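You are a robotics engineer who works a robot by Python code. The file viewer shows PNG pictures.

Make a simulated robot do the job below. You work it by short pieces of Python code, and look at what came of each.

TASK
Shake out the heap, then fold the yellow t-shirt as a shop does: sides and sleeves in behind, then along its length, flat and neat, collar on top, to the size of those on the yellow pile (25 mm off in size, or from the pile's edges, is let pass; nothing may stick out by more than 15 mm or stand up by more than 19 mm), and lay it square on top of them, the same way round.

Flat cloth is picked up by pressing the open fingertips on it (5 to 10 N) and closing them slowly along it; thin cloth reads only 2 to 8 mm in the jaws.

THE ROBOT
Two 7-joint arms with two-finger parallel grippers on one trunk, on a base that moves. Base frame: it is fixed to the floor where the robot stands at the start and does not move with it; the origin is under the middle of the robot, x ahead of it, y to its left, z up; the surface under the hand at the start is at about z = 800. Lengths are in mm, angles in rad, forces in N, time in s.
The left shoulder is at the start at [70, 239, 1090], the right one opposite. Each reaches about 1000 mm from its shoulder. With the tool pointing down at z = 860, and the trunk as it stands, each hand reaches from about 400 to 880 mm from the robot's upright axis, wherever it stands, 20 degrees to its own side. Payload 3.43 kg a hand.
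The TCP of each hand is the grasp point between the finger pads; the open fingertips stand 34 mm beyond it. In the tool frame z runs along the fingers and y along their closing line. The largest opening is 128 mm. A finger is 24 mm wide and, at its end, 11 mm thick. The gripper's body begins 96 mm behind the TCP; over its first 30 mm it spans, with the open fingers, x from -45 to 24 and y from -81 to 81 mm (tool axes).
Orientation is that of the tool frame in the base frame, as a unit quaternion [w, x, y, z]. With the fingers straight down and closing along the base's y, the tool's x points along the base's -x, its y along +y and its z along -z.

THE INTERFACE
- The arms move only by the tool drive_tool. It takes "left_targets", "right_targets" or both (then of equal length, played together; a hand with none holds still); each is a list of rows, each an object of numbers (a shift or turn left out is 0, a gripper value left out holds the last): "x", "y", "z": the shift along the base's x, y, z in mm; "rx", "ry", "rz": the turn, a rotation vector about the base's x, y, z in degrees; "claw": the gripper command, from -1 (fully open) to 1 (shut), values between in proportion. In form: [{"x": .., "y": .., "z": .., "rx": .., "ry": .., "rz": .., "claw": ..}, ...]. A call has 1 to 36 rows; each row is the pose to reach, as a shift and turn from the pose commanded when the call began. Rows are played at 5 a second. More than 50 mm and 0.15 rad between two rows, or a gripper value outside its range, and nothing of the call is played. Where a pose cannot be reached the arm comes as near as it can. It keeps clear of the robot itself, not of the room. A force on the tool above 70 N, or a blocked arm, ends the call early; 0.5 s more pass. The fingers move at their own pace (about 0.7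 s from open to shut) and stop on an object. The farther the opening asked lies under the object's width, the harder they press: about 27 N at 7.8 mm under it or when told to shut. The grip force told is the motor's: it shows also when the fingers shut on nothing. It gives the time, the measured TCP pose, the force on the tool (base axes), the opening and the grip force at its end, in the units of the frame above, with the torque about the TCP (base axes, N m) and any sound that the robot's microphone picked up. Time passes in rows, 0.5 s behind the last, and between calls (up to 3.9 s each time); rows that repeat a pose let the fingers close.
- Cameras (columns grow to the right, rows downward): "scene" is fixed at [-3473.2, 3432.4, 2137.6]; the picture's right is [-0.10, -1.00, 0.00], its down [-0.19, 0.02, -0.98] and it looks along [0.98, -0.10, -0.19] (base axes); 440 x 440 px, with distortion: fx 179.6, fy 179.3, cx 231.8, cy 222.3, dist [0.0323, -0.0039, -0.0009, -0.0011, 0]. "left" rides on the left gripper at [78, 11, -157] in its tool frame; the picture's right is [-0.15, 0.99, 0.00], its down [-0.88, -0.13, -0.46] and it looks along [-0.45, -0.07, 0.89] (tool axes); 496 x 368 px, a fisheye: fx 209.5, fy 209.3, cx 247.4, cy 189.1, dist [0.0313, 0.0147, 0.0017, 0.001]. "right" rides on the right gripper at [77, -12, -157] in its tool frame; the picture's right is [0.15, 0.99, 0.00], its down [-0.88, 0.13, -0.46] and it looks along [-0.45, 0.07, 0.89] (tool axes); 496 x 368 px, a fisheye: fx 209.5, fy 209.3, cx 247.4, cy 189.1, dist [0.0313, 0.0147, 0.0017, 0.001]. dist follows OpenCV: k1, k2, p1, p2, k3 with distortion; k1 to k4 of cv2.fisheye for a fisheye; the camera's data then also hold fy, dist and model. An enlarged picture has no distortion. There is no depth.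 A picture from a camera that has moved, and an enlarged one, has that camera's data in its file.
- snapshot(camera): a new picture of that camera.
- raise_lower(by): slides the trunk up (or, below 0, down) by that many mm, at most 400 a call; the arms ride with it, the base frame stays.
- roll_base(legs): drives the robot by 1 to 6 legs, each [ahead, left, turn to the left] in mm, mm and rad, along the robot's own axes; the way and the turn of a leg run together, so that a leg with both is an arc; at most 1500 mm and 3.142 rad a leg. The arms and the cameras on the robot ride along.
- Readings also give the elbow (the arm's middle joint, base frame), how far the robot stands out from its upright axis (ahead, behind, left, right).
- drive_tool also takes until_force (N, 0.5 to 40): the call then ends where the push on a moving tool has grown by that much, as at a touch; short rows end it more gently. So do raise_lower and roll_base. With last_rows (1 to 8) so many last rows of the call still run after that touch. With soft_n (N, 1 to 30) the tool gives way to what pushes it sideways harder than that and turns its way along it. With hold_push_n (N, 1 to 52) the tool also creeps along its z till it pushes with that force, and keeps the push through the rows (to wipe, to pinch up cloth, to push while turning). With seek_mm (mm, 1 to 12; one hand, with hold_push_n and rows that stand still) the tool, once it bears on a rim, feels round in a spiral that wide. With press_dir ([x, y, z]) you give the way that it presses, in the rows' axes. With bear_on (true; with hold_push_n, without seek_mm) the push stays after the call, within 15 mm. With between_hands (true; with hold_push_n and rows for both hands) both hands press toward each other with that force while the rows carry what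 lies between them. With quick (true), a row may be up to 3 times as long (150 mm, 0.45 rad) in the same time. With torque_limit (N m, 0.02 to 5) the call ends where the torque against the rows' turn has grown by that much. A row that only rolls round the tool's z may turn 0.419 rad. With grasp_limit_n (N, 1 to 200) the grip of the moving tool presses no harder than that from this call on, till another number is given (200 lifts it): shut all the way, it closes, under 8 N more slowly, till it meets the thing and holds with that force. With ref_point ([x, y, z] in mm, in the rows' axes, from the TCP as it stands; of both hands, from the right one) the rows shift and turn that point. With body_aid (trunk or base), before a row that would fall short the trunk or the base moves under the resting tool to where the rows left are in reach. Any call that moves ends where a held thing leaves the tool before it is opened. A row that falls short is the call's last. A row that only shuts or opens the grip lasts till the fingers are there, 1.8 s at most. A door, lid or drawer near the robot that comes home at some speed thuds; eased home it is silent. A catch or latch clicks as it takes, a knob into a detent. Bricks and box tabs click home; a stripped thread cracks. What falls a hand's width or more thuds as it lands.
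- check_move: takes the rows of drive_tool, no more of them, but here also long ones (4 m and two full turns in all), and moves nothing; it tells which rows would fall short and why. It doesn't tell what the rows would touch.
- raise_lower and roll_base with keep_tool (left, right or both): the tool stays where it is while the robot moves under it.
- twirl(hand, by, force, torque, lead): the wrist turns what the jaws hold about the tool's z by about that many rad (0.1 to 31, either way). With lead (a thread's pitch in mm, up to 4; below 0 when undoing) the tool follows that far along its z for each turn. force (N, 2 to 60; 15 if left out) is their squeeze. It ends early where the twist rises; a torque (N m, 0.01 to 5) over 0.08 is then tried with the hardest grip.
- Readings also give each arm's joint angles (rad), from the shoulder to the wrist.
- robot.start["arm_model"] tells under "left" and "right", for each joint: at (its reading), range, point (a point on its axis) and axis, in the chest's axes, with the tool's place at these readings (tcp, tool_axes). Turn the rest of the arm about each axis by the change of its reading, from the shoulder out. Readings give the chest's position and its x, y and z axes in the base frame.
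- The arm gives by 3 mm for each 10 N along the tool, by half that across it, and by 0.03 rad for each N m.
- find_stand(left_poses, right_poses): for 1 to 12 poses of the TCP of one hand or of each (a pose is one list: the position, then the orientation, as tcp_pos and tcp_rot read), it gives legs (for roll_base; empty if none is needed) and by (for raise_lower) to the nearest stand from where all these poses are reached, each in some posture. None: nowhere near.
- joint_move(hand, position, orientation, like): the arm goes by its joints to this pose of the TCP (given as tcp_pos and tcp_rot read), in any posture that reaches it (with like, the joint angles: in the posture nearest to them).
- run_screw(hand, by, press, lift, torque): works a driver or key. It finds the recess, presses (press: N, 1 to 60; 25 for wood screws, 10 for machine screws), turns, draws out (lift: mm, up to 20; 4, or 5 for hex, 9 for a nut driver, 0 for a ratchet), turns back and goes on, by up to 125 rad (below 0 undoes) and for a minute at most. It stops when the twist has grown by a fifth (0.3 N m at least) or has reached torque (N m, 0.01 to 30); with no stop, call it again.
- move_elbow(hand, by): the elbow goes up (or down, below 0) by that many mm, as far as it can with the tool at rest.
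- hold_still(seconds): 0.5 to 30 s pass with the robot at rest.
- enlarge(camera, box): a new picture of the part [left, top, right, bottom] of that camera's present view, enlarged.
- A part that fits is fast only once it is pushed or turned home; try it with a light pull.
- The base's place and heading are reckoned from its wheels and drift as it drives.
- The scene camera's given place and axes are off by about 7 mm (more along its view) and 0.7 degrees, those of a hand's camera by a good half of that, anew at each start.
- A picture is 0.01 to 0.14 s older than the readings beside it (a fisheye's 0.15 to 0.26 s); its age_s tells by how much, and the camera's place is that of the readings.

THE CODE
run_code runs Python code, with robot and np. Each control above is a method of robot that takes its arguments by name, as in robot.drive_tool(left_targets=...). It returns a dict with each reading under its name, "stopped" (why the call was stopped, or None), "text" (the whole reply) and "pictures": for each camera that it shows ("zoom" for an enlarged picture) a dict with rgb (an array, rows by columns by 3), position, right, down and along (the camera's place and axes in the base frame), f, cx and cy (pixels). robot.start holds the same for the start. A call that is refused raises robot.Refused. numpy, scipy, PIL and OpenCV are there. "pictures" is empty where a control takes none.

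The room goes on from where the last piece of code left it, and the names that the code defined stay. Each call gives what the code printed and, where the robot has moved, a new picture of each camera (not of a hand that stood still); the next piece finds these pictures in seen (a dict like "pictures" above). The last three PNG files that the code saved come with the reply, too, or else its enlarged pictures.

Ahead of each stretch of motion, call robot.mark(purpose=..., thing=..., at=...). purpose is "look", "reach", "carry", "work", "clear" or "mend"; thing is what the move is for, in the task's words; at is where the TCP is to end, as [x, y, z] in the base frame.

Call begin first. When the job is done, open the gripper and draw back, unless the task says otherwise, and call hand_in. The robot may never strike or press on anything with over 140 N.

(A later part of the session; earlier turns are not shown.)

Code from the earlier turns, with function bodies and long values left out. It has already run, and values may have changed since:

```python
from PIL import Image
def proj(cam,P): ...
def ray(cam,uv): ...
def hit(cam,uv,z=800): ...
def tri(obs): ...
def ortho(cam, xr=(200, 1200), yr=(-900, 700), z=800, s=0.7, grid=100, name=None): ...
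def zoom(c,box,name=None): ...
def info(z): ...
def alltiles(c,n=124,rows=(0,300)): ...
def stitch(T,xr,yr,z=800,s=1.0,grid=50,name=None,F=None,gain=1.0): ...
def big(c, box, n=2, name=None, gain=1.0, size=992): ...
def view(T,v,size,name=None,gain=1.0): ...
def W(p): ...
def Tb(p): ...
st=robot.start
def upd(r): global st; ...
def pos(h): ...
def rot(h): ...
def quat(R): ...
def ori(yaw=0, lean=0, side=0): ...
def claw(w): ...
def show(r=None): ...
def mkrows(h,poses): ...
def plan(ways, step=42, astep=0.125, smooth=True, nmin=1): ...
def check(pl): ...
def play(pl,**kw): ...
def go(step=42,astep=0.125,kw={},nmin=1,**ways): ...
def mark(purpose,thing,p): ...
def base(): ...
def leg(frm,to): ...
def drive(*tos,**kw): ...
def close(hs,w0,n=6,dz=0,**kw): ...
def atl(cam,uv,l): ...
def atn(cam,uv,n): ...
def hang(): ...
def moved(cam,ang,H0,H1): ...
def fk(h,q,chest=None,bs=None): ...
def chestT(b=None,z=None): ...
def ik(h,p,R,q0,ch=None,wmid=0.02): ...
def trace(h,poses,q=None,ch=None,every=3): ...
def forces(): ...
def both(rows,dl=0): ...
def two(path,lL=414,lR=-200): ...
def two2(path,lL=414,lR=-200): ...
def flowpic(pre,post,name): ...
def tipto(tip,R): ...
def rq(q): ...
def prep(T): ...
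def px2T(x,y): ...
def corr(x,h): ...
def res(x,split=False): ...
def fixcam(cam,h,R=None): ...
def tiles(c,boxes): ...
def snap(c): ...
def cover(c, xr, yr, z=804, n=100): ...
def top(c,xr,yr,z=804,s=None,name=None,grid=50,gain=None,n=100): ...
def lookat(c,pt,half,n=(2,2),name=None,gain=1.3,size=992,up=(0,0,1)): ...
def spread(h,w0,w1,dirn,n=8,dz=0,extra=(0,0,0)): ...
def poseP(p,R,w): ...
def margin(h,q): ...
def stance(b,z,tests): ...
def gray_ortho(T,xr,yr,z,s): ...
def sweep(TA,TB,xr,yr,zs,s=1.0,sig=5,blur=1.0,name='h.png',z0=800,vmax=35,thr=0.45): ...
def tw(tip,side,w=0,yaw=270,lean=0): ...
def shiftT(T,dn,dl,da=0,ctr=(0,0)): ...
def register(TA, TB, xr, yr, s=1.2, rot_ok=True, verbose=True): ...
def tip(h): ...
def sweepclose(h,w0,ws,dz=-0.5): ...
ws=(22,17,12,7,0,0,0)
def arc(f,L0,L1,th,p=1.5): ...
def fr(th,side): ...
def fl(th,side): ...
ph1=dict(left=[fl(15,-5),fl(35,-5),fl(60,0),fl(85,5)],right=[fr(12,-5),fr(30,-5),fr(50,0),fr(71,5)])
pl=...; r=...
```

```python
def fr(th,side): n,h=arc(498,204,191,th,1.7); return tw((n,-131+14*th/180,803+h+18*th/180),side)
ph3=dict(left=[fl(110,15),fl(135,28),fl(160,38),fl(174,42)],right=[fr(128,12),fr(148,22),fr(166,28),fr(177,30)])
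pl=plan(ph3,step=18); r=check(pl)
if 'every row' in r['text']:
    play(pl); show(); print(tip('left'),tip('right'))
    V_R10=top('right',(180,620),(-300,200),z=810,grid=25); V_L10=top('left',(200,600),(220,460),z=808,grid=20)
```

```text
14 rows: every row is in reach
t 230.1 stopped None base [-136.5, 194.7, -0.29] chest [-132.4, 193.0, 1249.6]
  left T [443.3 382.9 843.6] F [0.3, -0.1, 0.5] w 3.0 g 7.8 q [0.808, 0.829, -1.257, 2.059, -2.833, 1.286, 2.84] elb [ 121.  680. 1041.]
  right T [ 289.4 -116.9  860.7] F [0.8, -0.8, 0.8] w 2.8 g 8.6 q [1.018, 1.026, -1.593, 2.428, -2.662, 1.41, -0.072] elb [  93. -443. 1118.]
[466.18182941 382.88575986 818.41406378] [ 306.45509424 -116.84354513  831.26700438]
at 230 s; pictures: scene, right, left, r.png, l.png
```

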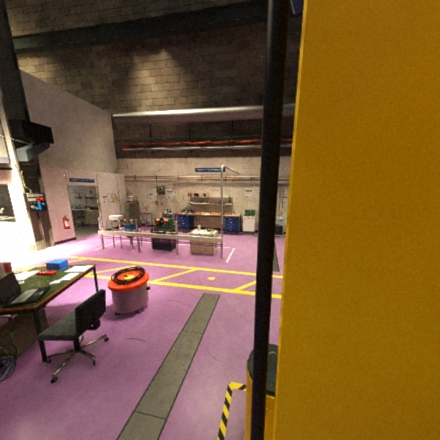

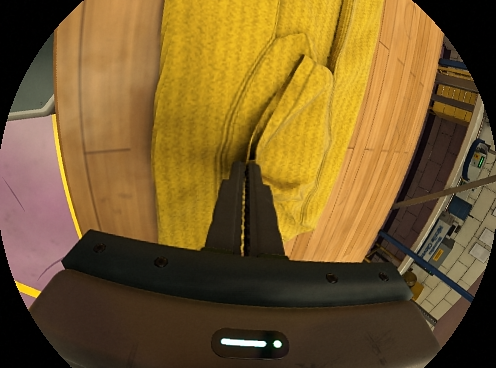

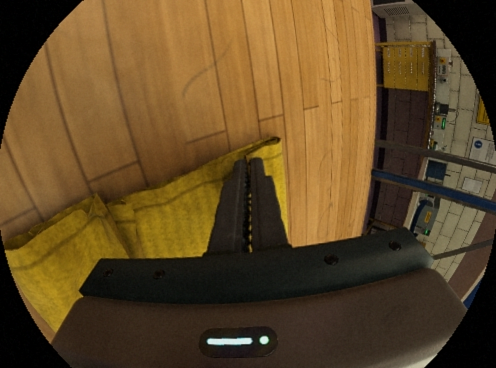

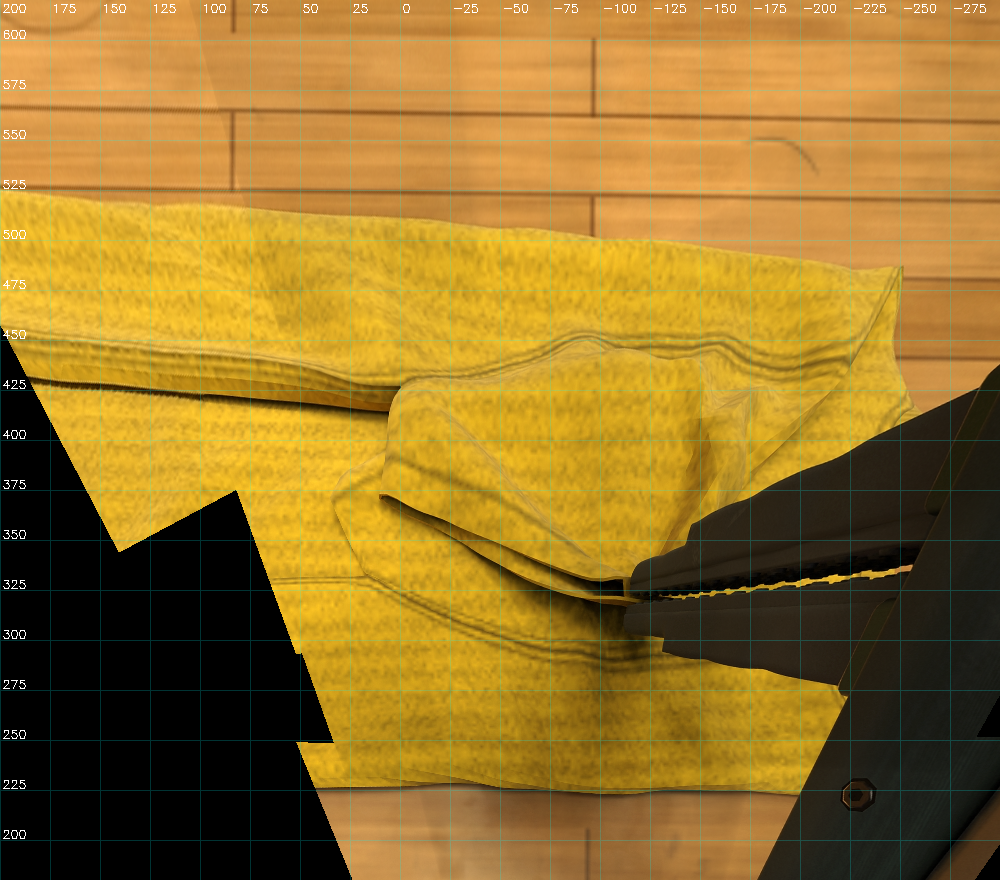

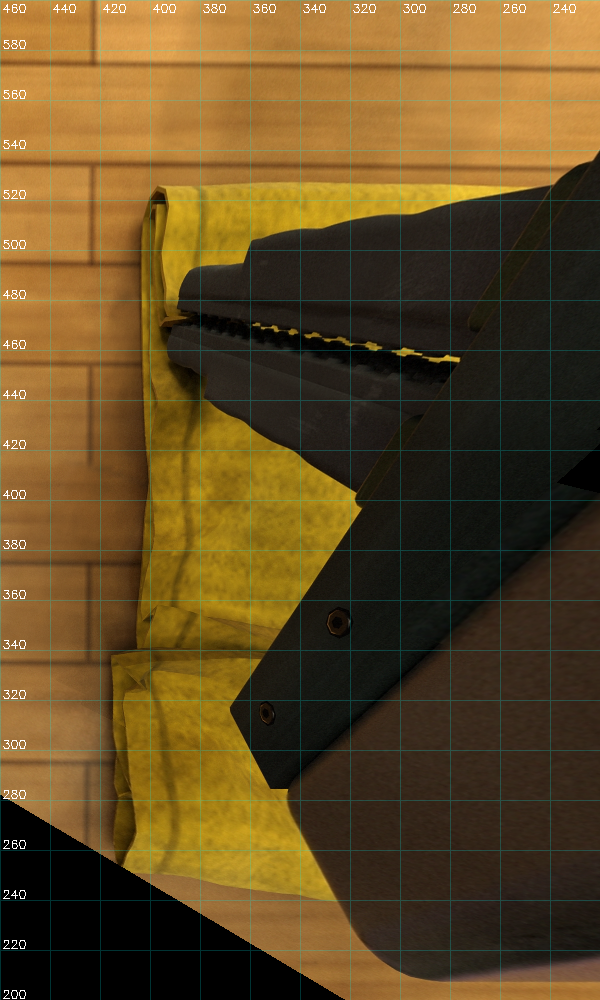

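```python
mark('clear','far side of the yellow t-shirt',(330,-60,1040))
go(left=[tw((465,383,818),42,0)],right=[tw((305,-117,824),30,0)],nmin=2)
go(left=[tw((463,383,819),42,22)],right=[tw((303,-117,824),30,22)],nmin=3)
pl=plan(dict(left=[tw((442,383,838),35,24),tw((430,383,880),15,30),((440,400,990),ori(235,0,0),45)],right=[tw((285,-117,842),20,24),tw((280,-117,885),3,30),((340,-60,1040),ori(235,0,0),45)]),step=28)
r=check(pl)
if 'every row' in r['text']:
    play(pl); show()
    V_R11=top('right',(180,600),(-320,440),z=810,grid=50); V_L11=top('left',(180,600),(-100,460),z=810,grid=50)
```

```text
11 rows: every row is in reach
t 235.5 stopped None base [-136.5, 194.7, -0.29] chest [-130.8, 192.9, 1249.0]
  left T [440.  400.1 990. ] F [-0.4, 0.1, 0.2] w 44.9 g 0.1 q [1.281, 0.735, -1.192, 1.733, -1.756, 1.778, 1.909] elb [ 216.  650. 1164.]
  right T [ 339.6  -60.  1039.9] F [0.4, -0.1, 0.0] w 44.6 g 0.1 q [1.478, 0.775, -1.363, 2.072, -1.562, 1.723, 0.323] elb [ 209. -370. 1226.]
at 236 s; pictures: scene, right, left, r.png, l.png
```

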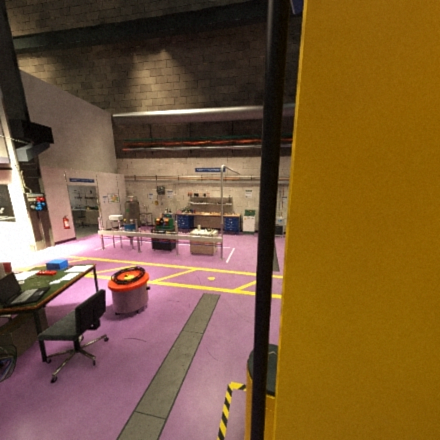

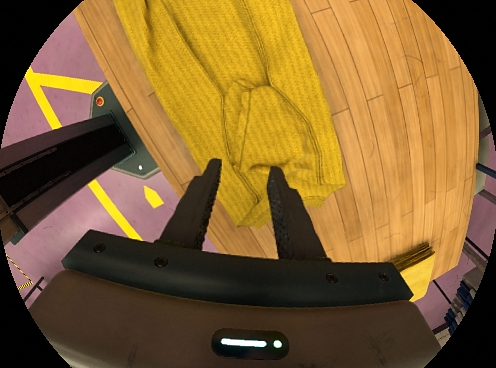

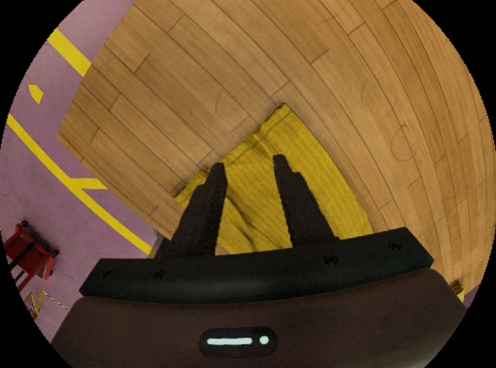

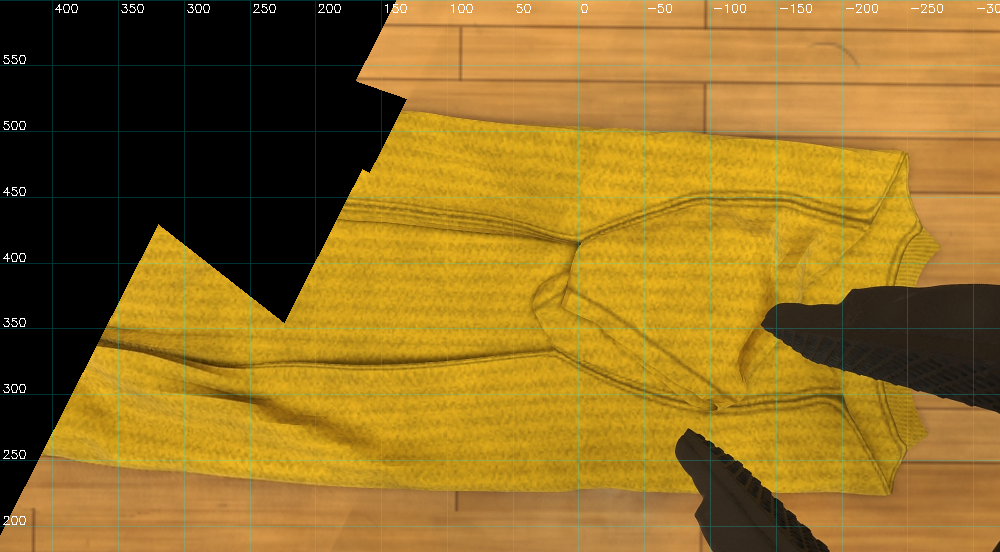

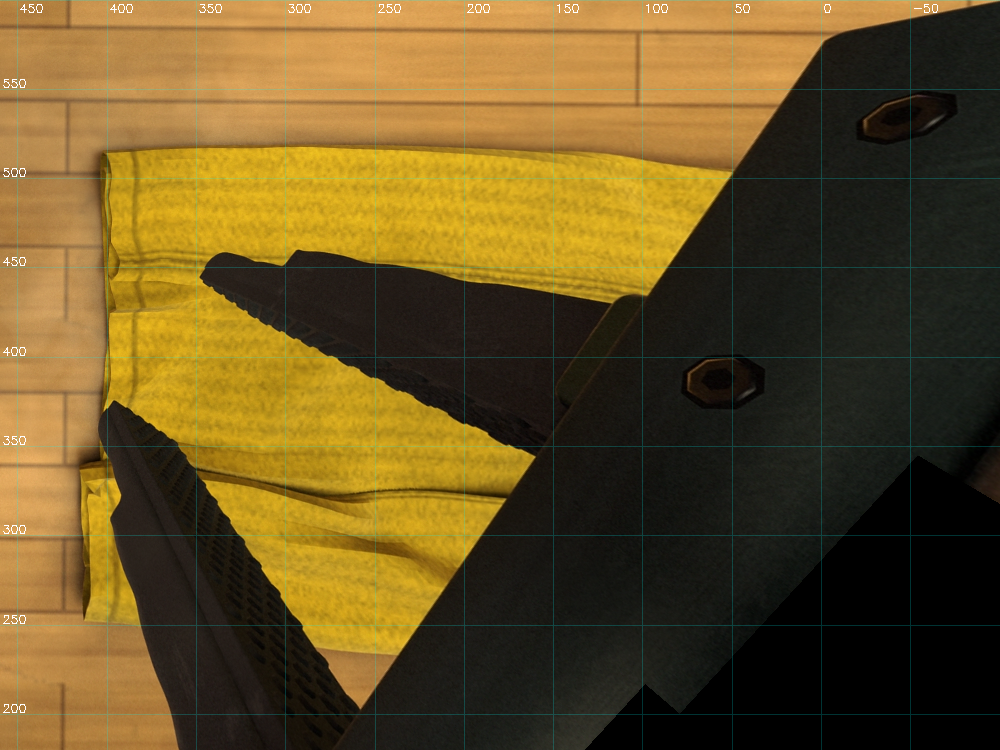

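```python
YW=182.6
mark('reach','hem of the yellow t-shirt',(298,400,838))
drive((-105,235,0))
pl=plan(dict(left=[tw((490,420,930),4,36,yaw=200),tw((476,392,875),8,34,yaw=YW)],right=[tw((330,230,960),4,36,yaw=205),tw((298,400,875),8,34,yaw=YW)]),step=35); r=check(pl)
V_R12=cover('right',(200,540),(-300,150),z=812)
B,_=register(V_R12+cover('right',(140,700),(-450,300),n=140),V_R11,(140,700),(-450,300))
Z,Q=sweep(V_R12,B,(210,520),(-290,130),np.arange(798,846,1.0),s=0.9,blur=1.3,sig=5,vmax=45)
```

```text
base T [-1.05792e+02  2.31721e+02  3.00000e-03]
14 rows: every row is in reach
reg 9 [0.     0.1623 0.0004] [593.   7.] 0.04
at 238 s; pictures: scene, right, left, h.png
```

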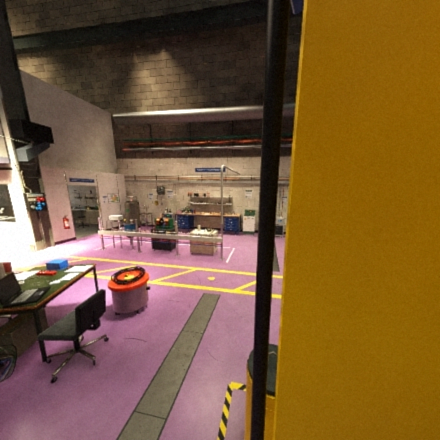

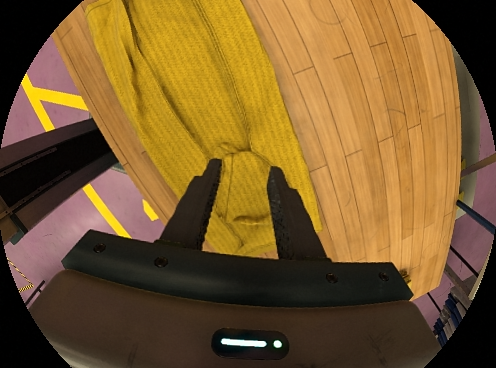

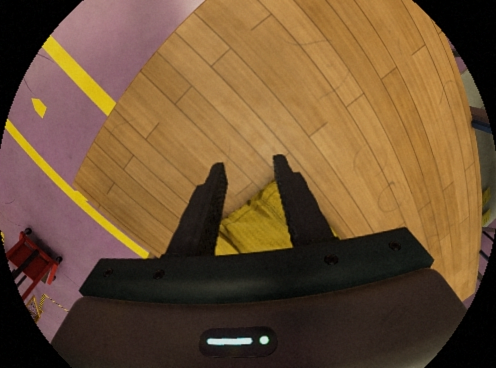

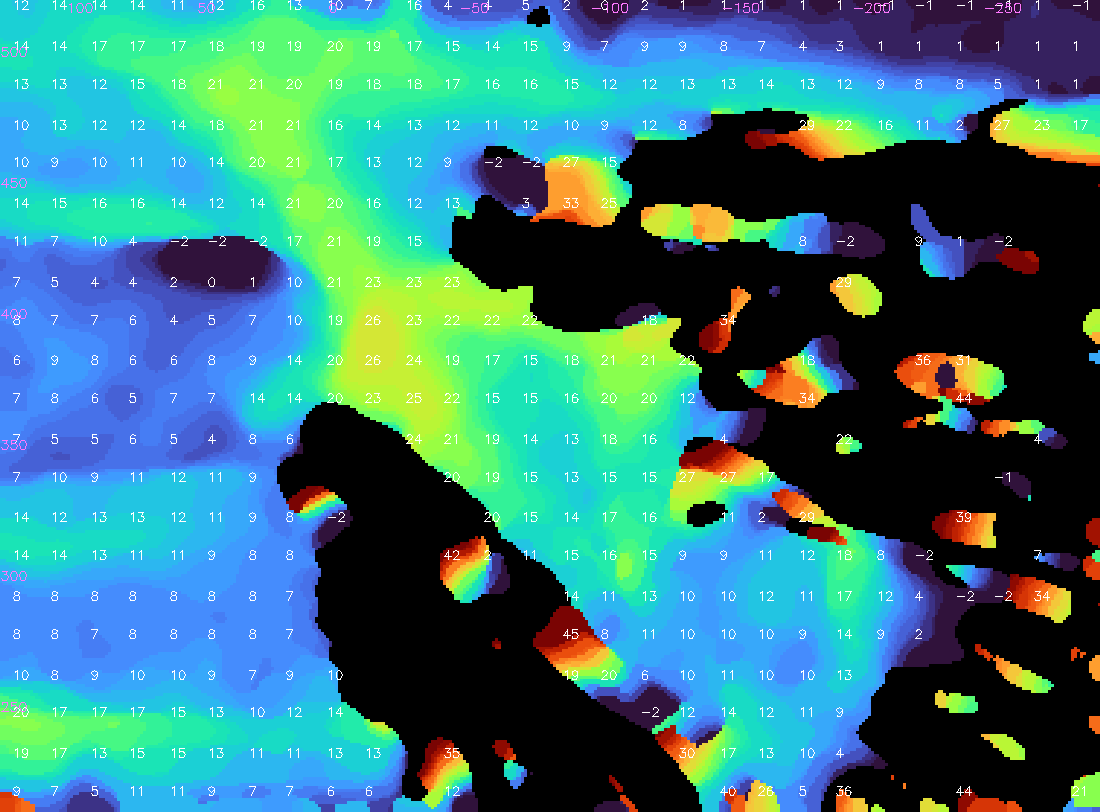

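```python
play(pl); show()
T=top('right',(220,380),(330,470),z=808,grid=10); T=top('left',(400,560),(320,460),z=808,grid=10)
```

```text
t 241.9 stopped None base [-36.6, 252.1, -0.281] chest [-31.4, 255.2, 1249.2]
  left T [475.  397.1 909.7] F [0.0, 0.1, 0.9] w 35.6 g 0.0 q [1.154, 0.667, -1.264, 1.848, -1.82, 1.564, 1.161] elb [ 291.  714. 1115.]
  right T [298.  404.8 909.5] F [-0.2, -0.4, -0.1] w 33.4 g 0.0 q [1.344, -0.185, -1.644, 1.695, -1.759, 1.702, 1.843] elb [ 368.  107. 1154.]
at 242 s; pictures: scene, right, left, r.png, l.png
```

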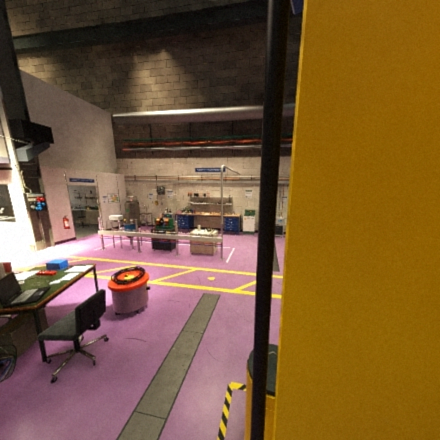

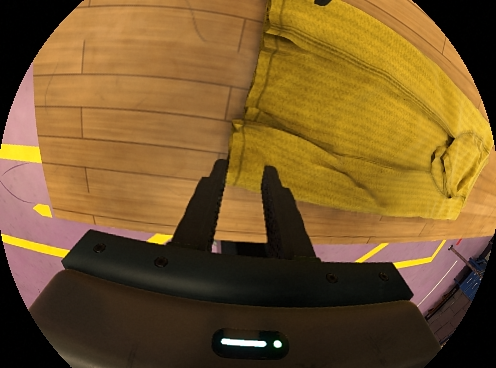

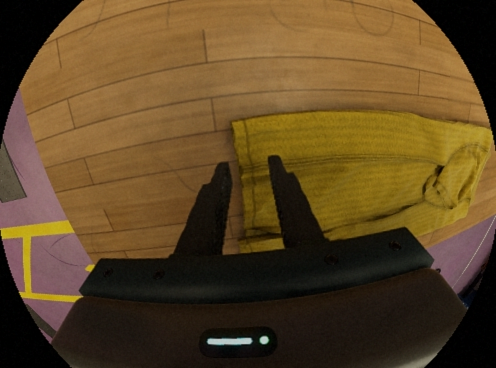

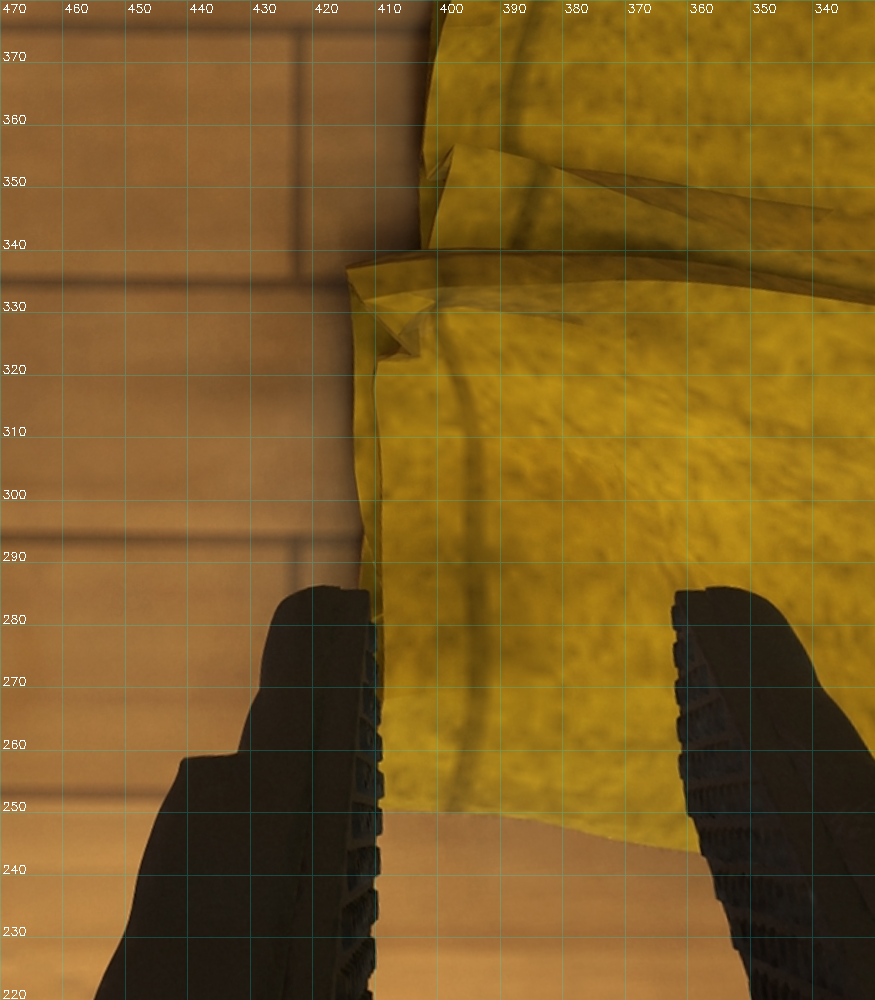

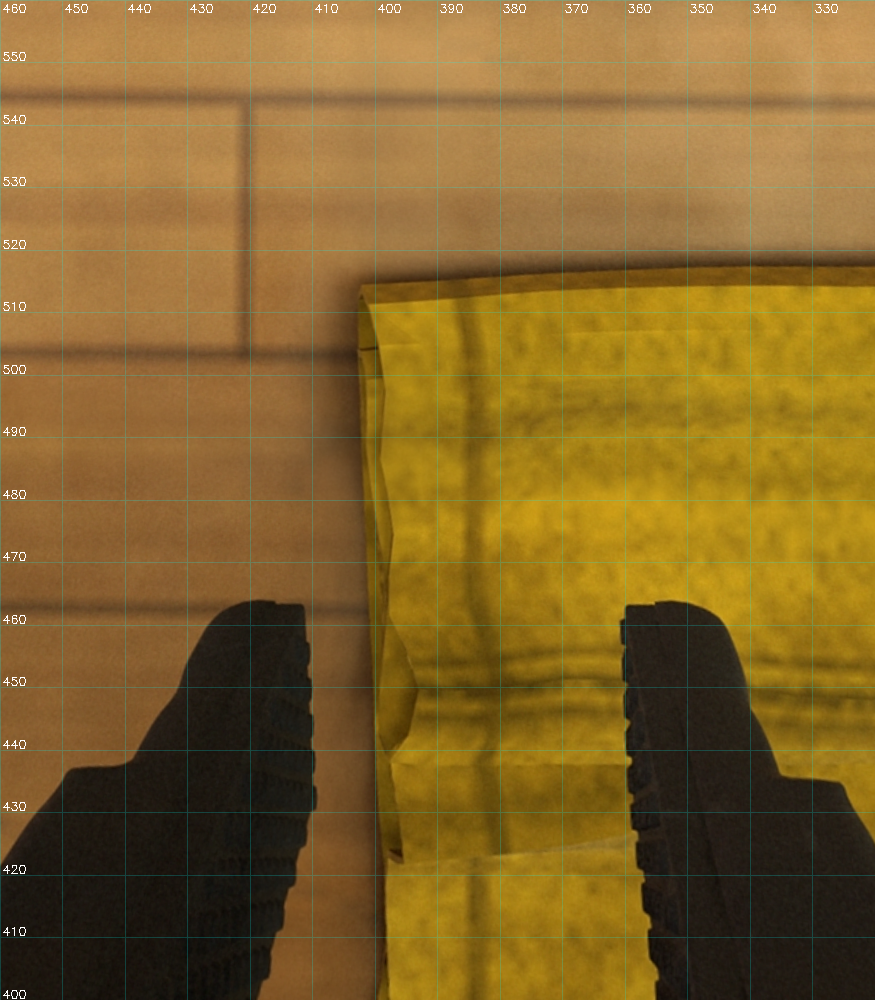

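```python
show()
print(st.keys())
```

```text
t 241.9 stopped None base [-36.6, 252.1, -0.281] chest [-31.4, 255.2, 1249.2]
  left T [475.  397.1 909.7] F [0.0, 0.1, 0.9] w 35.6 g 0.0 q [1.154, 0.667, -1.264, 1.848, -1.82, 1.564, 1.161] elb [ 291.  714. 1115.]
  right T [298.  404.8 909.5] F [-0.2, -0.4, -0.1] w 33.4 g 0.0 q [1.344, -0.185, -1.644, 1.695, -1.759, 1.702, 1.843] elb [ 368.  107. 1154.]
dict_keys(['stopped', 'text', 'time', 'left_tcp_pos', 'left_tcp_rot', 'left_contact_force', 'left_torque', 'left_width', 'left_gripper_force', 'left_joint angles', 'left_elbow', 'right_tcp_pos', 'right_tcp_rot', 'right_contact_force', 'right_torque', 'right_width', 'right_gripper_force', 'right_joint angles', 'right_elbow', "left joints allow a turn about the tool's z of", "right joints allow a turn about the tool's z of", 'trunk travel left (down, up)', 'robot x, y, heading', 'stands out', 'chest position', 'chest axes', 'pictures'])
at 242 s; pictures: none, as the robot has not moved
```

```python
TL=top('left',(180,600),(100,520),z=806,grid=50)
TR=top('right',(180,600),(100,520),z=806,grid=50)
Image.fromarray(np.hstack([snap('left')['rgb'],snap('right')['rgb']])).resize((1488,552)).save('both.png')
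```

```text
at 242 s; pictures: l.png, r.png, both.png
```

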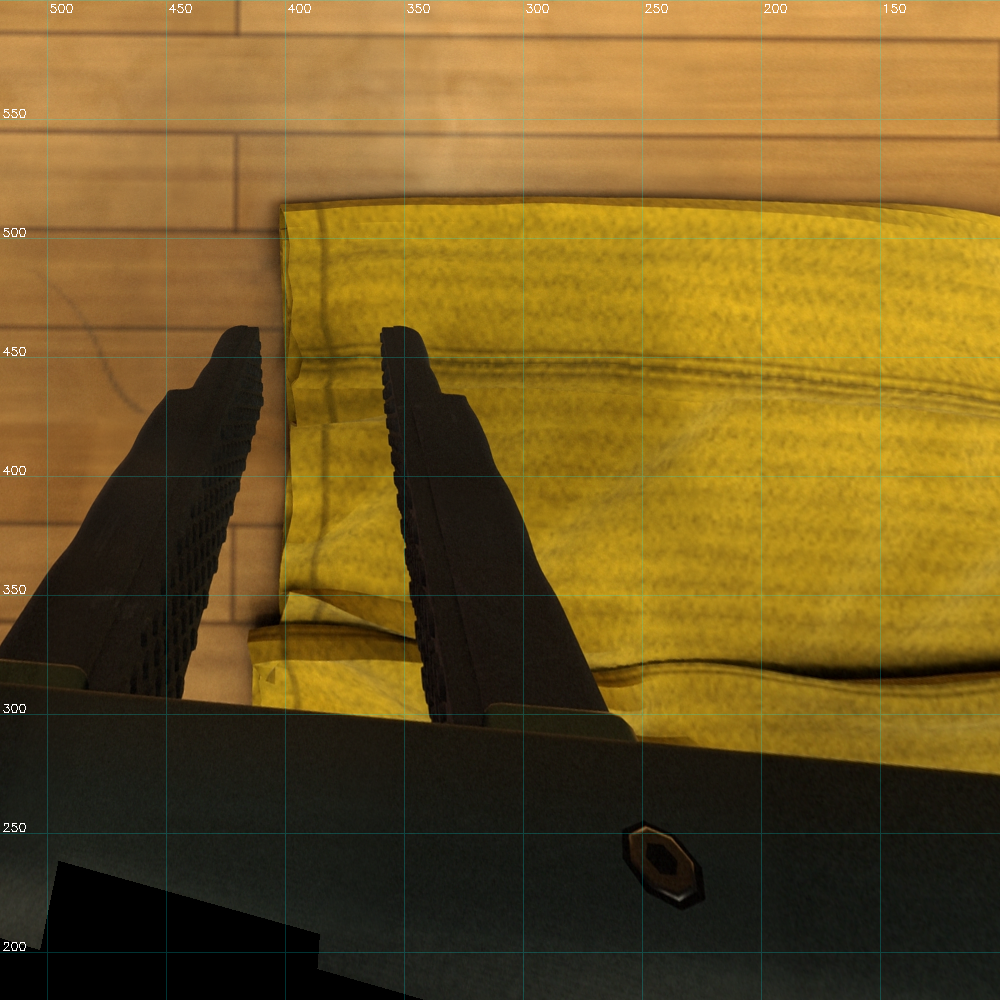

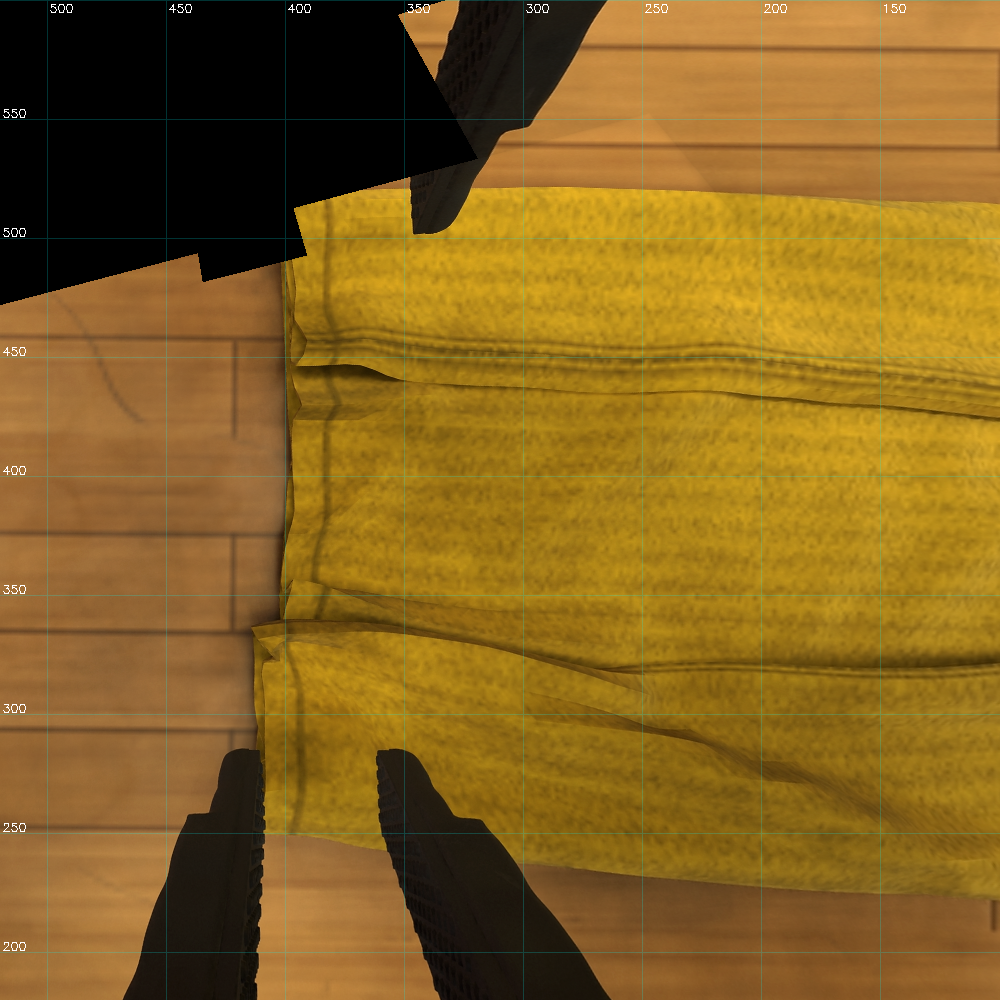

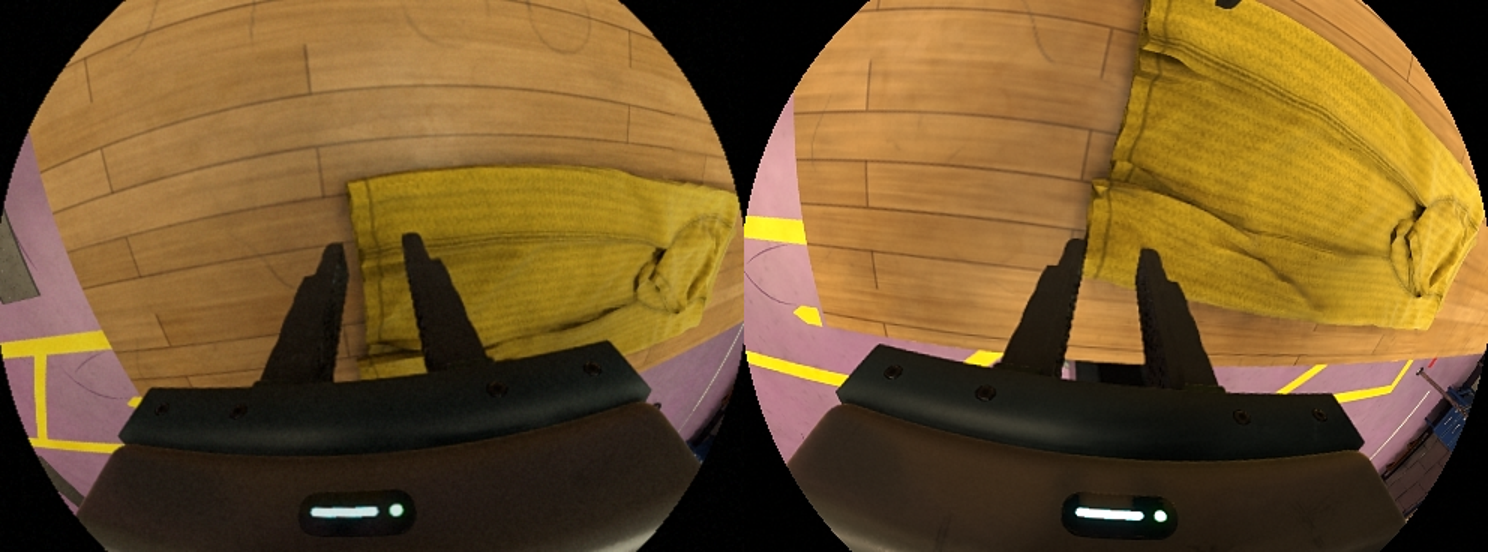

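```python
YW=182.6
mark('reach','hem of the yellow t-shirt',(387,396,838))
pl=plan(dict(left=[tw((476,392,812),8,34,YW)],right=[tw((298,400,812),8,34,YW)]),step=25)
pl={h:[(p,R,None) for p,R,c in v] for h,v in pl.items()}
play(pl); print(forces(),tip('left').round(1),tip('right').round(1))
pl=plan(dict(left=[tw((476,392,801),8,None,YW)],right=[tw((298,400,801),8,None,YW)]),step=2.5,smooth=False)
play(pl,until_force=5); print(forces(),tip('left').round(1),tip('right').round(1)); show()
```

```text
{'left': [-0.0, -0.2, 0.3], 'right': [-0.0, -0.2, 0.6]} [476.4 390.9 811.3] [298.  400.2 812. ]
STOPPED stopped in row 5 (right hand): the force on the tool changed by as much as was asked; the commanded pose now lies on the row's line, as far along as the tool got
{'left': [-0.3, 0.2, 1.6], 'right': [0.4, 0.3, 1.1]} [476.5 392.4 804.1] [297.1 399.8 803.7]
t 245.1 stopped stopped in row 5 (right hand): the force on the tool changed by as much as was asked; the commanded pose now lies on the row's line, as far along as the tool got base [-36.6, 252.1, -0.281] chest [-31.5, 255.3, 1249.0]
  left T [476.2 397.  837.8] F [-0.2, 0.3, 1.6] w 35.9 g 0.6 q [1.059, 0.646, -1.307, 1.773, -1.922, 1.47, 1.11] elb [ 281.  707. 1080.]
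  right T [296.8 404.6 837.4] F [0.5, 0.2, 1.1] w 33.4 g 0.0 q [1.251, -0.185, -1.745, 1.628, -1.864, 1.618, 1.81] elb [ 356.  106. 1114.]
at 245 s; pictures: scene, right, left
```

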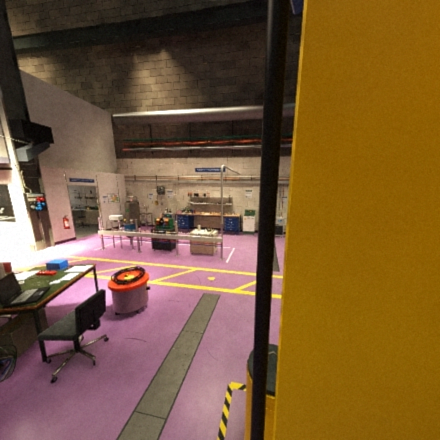

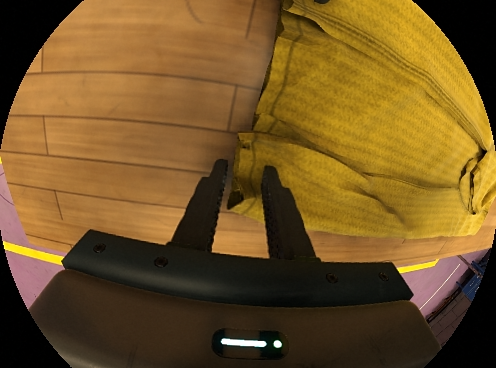

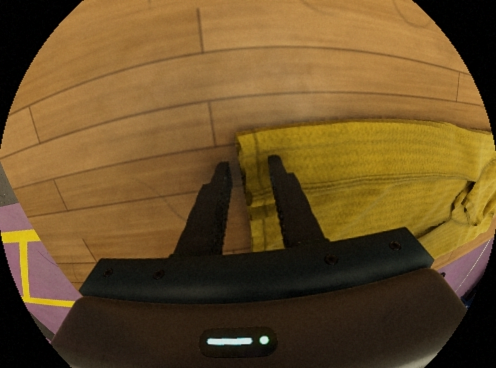

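```python
a=robot.enlarge(camera='right',box=[195,120,305,230])['pictures']['zoom']['rgb']
b=robot.enlarge(camera='left',box=[195,120,305,230])['pictures']['zoom']['rgb']
im=np.hstack([a,b]); Image.fromarray(np.clip(im*1.4,0,255).astype(np.uint8)).resize((1400,int(1400*im.shape[0]/im.shape[1]))).save('z.png')
```

```text
at 245 s; pictures: z.png
```

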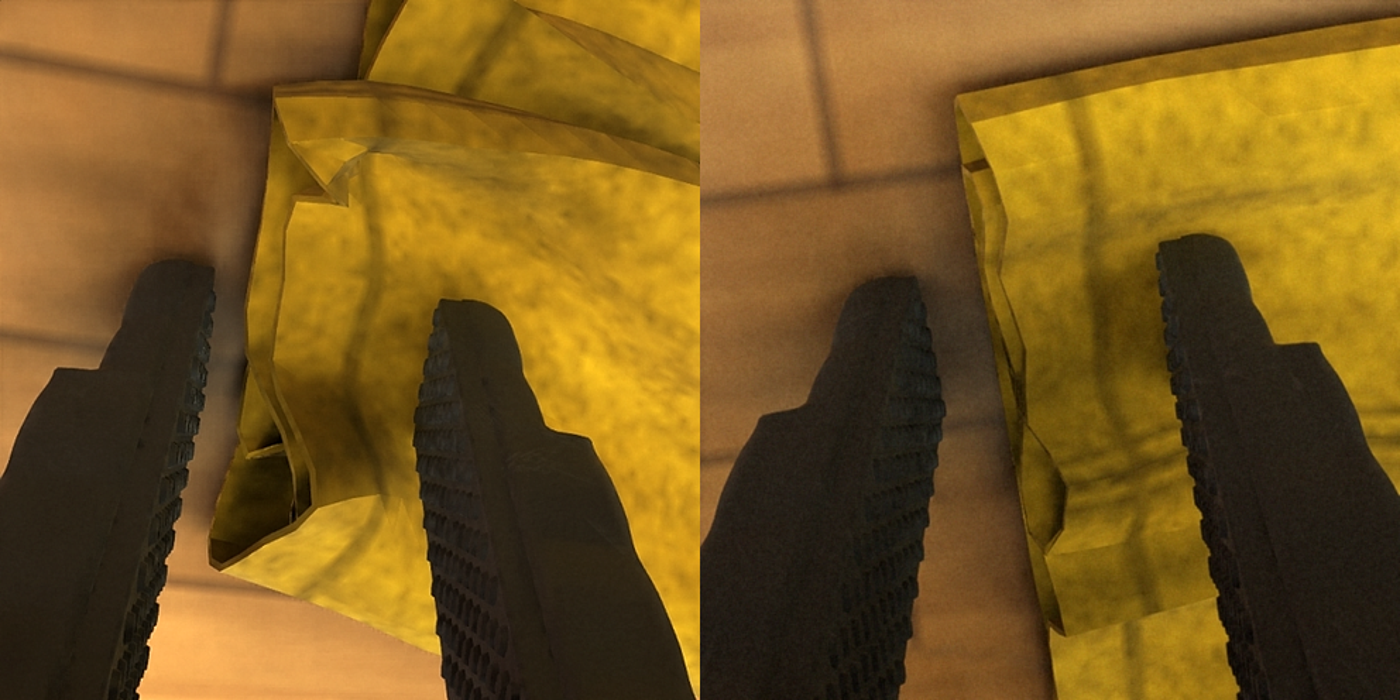

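```python
def sweep2(h,w0,ws,sides,yaw,sgn=+1,dz=-1.2,lean=0):
    # keep the finger on the tool's sgn*y side fixed
    R=rot(h);yv=Tb(R.apply([0,1,0]));tn=tip(h)+sgn*w0/2*yv+[0,0,dz];o=[]
    for w,s in zip(ws,sides):
        R=ori(yaw,lean,s);yv=Tb(R.apply([0,1,0]));zv=Tb(R.apply([0,0,1]))
        o.append(poseP(tn-sgn*max(w,5)/2*yv-34*zv,R,w))
    return o
print(Tb(rot('left').apply([0,1,0])).round(2))
ws=[31,27,23,19,15,11,0,0,0];ss=[9,10,11,12,13,13,13,13,13]
pl=dict(left=sweep2('left',35.9,ws,ss,YW),right=sweep2('right',33.4,ws,ss,YW))
mark('reach','hem of the yellow t-shirt',(387,388,838))
play(pl,grasp_limit_n=12); show(); print(tip('left').round(1),tip('right').round(1))
def zz(box=[195,120,305,230]):
    a=robot.enlarge(camera='right',box=box)['pictures']['zoom']['rgb']
    b=robot.enlarge(camera='left',box=box)['pictures']['zoom']['rgb']
    im=np.hstack([a,b]); Image.fromarray(np.clip(im*1.4,0,255).astype(np.uint8)).resize((1400,int(1400*im.shape[0]/im.shape[1]))).save('z.png')
zz()
```

```text
[ 0.05 -0.99  0.14]
t 247.0 stopped None base [-36.5, 252.1, -0.281] chest [-32.1, 255.3, 1249.4]
  left T [476.1 384.5 840.3] F [0.6, -0.2, 6.2] w 4.1 g 20.8 q [1.03, 0.66, -1.271, 1.777, -1.888, 1.4, 1.08] elb [ 274.  713. 1074.]
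  right T [297.5 393.2 838. ] F [0.5, -0.3, 1.5] w 3.5 g 27.0 q [1.262, -0.209, -1.765, 1.595, -1.829, 1.676, 1.812] elb [ 355.  116. 1118.]
[476.6 376.8 807.2] [297.9 385.6 804.9]
at 247 s; pictures: scene, right, left, z.png
```

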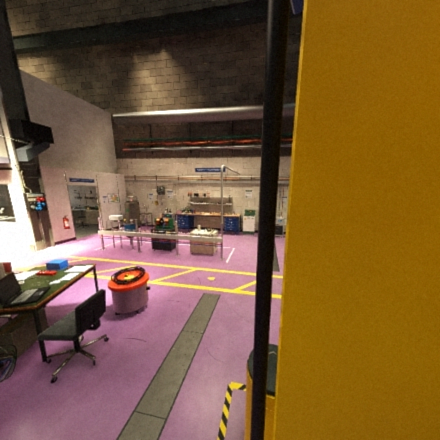

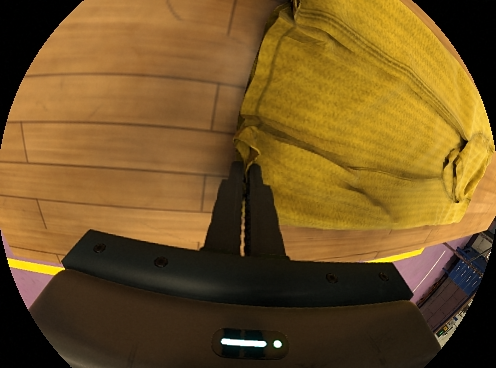

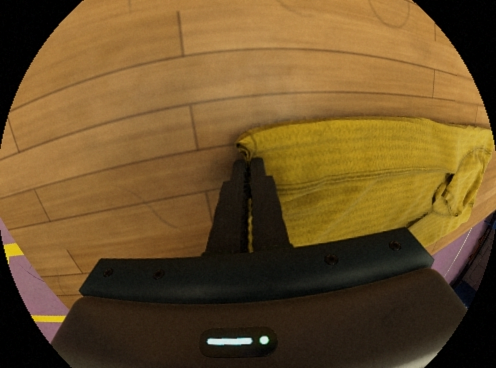

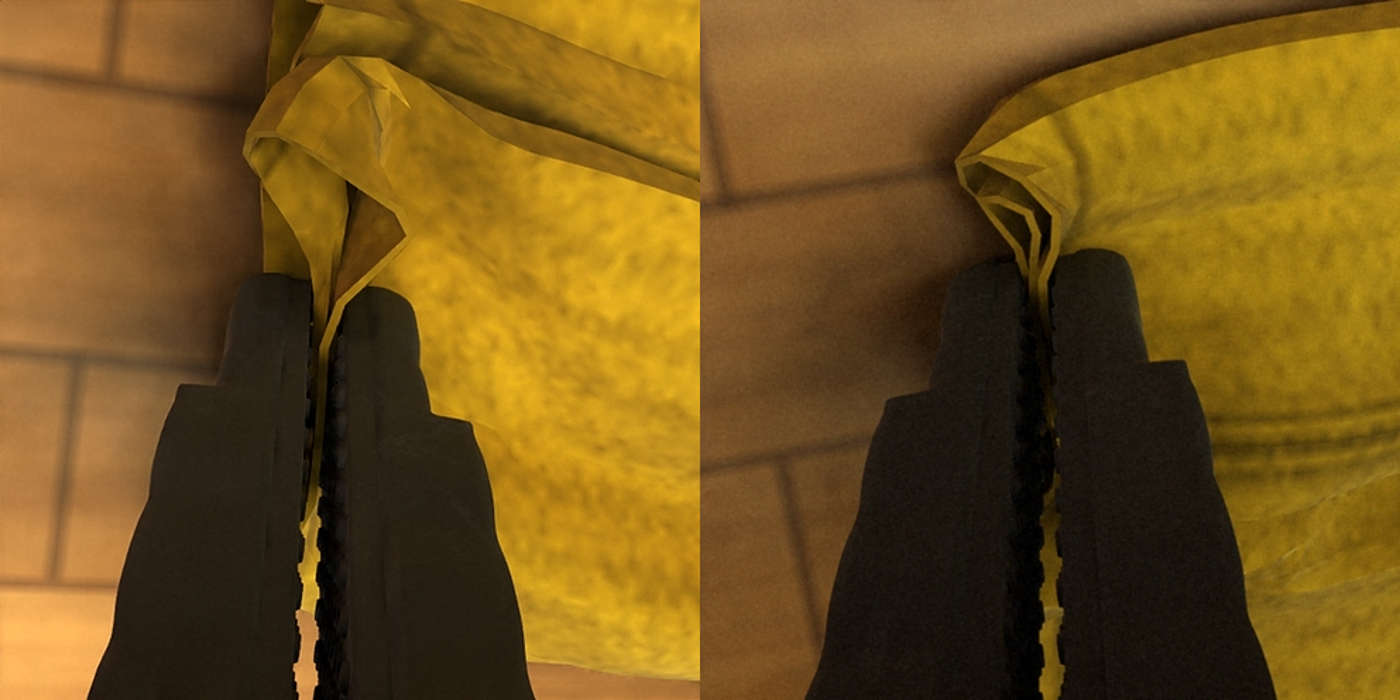

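```python
a=robot.enlarge(camera='right',box=[215,105,285,175])['pictures']['zoom']['rgb']
Image.fromarray(np.clip(a*1.6,0,255).astype(np.uint8)).resize((900,900)).save('z.png')
v=lookat('left',(300,390,815),(70,70),(1,1),'z2.png',gain=1.5)
```

```text
at 247 s; pictures: z.png, z2.png
```

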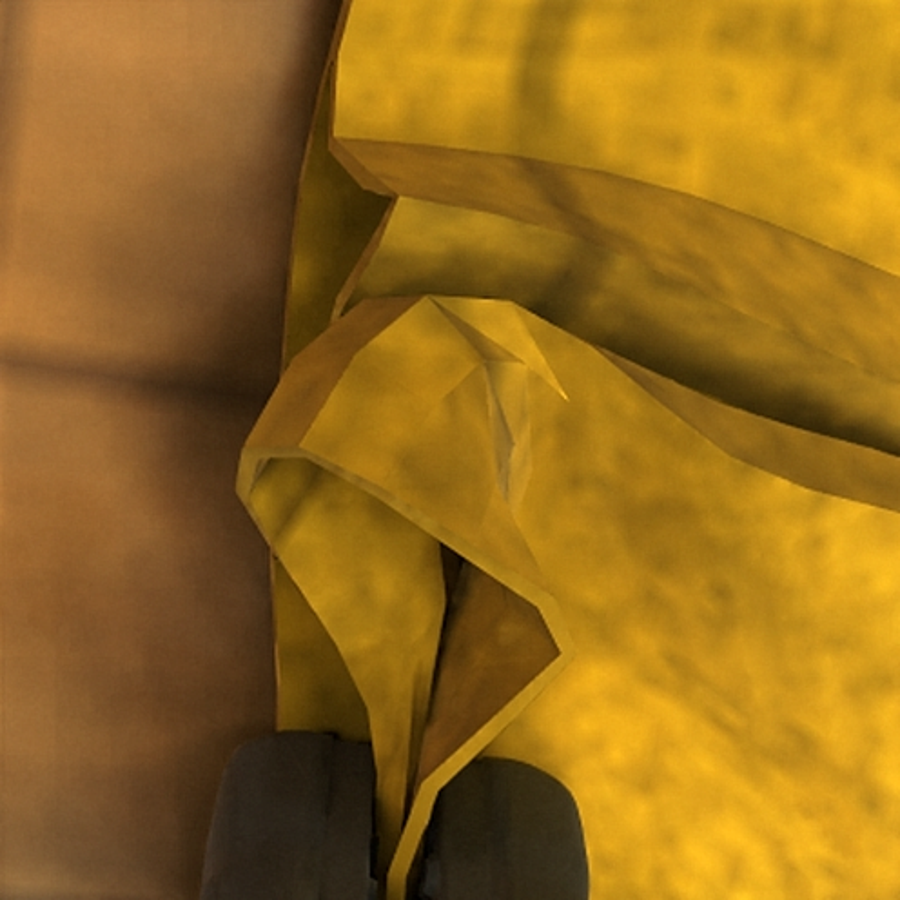

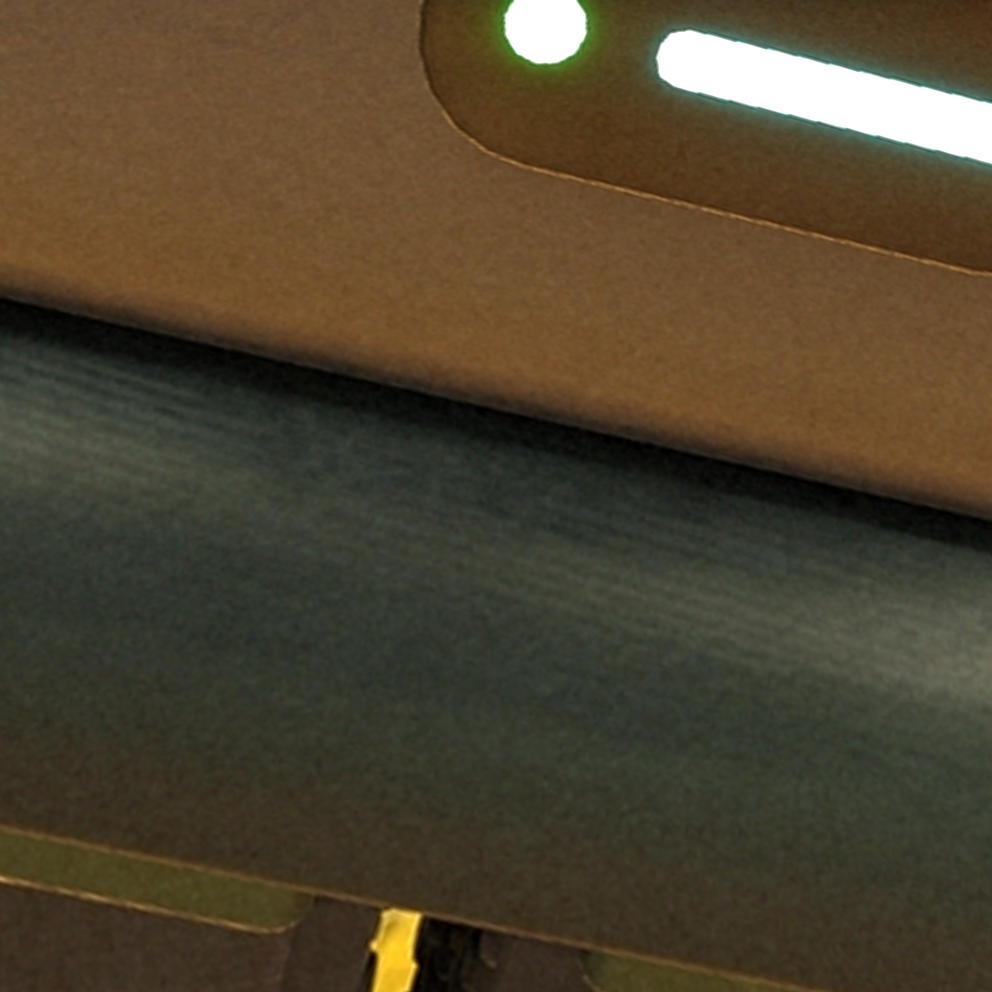

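```python
mark('mend','hem of the yellow t-shirt',(298,398,837))
rows=[poseP(*tw((298,393,808),12,20,YW)),poseP(*tw((298,395,814),9,36,YW)),poseP(*tw((298,393,815),6,46,YW)),poseP(*tw((298,393,811),6,46,YW))]
play(dict(right=rows))
pl=plan(dict(right=[tw((298,393,799),6,None,YW)]),step=2.5,smooth=False)
play(pl,until_force=6); print(forces(),tip('right').round(1),st['right_width'])
a=robot.enlarge(camera='right',box=[195,120,305,230])['pictures']['zoom']['rgb']
Image.fromarray(np.clip(a*1.6,0,255).astype(np.uint8)).resize((900,900)).save('z.png')
```

```text
STOPPED stopped in row 5 (right hand): the force on the tool changed by as much as was asked; the commanded pose now lies on the row's line, as far along as the tool got
{'left': [0.3, 0.6, 3.6], 'right': [-0.0, 0.1, 1.2]} [297.8 392.7 803.4] 45.3
at 250 s; pictures: scene, right, z.png
```

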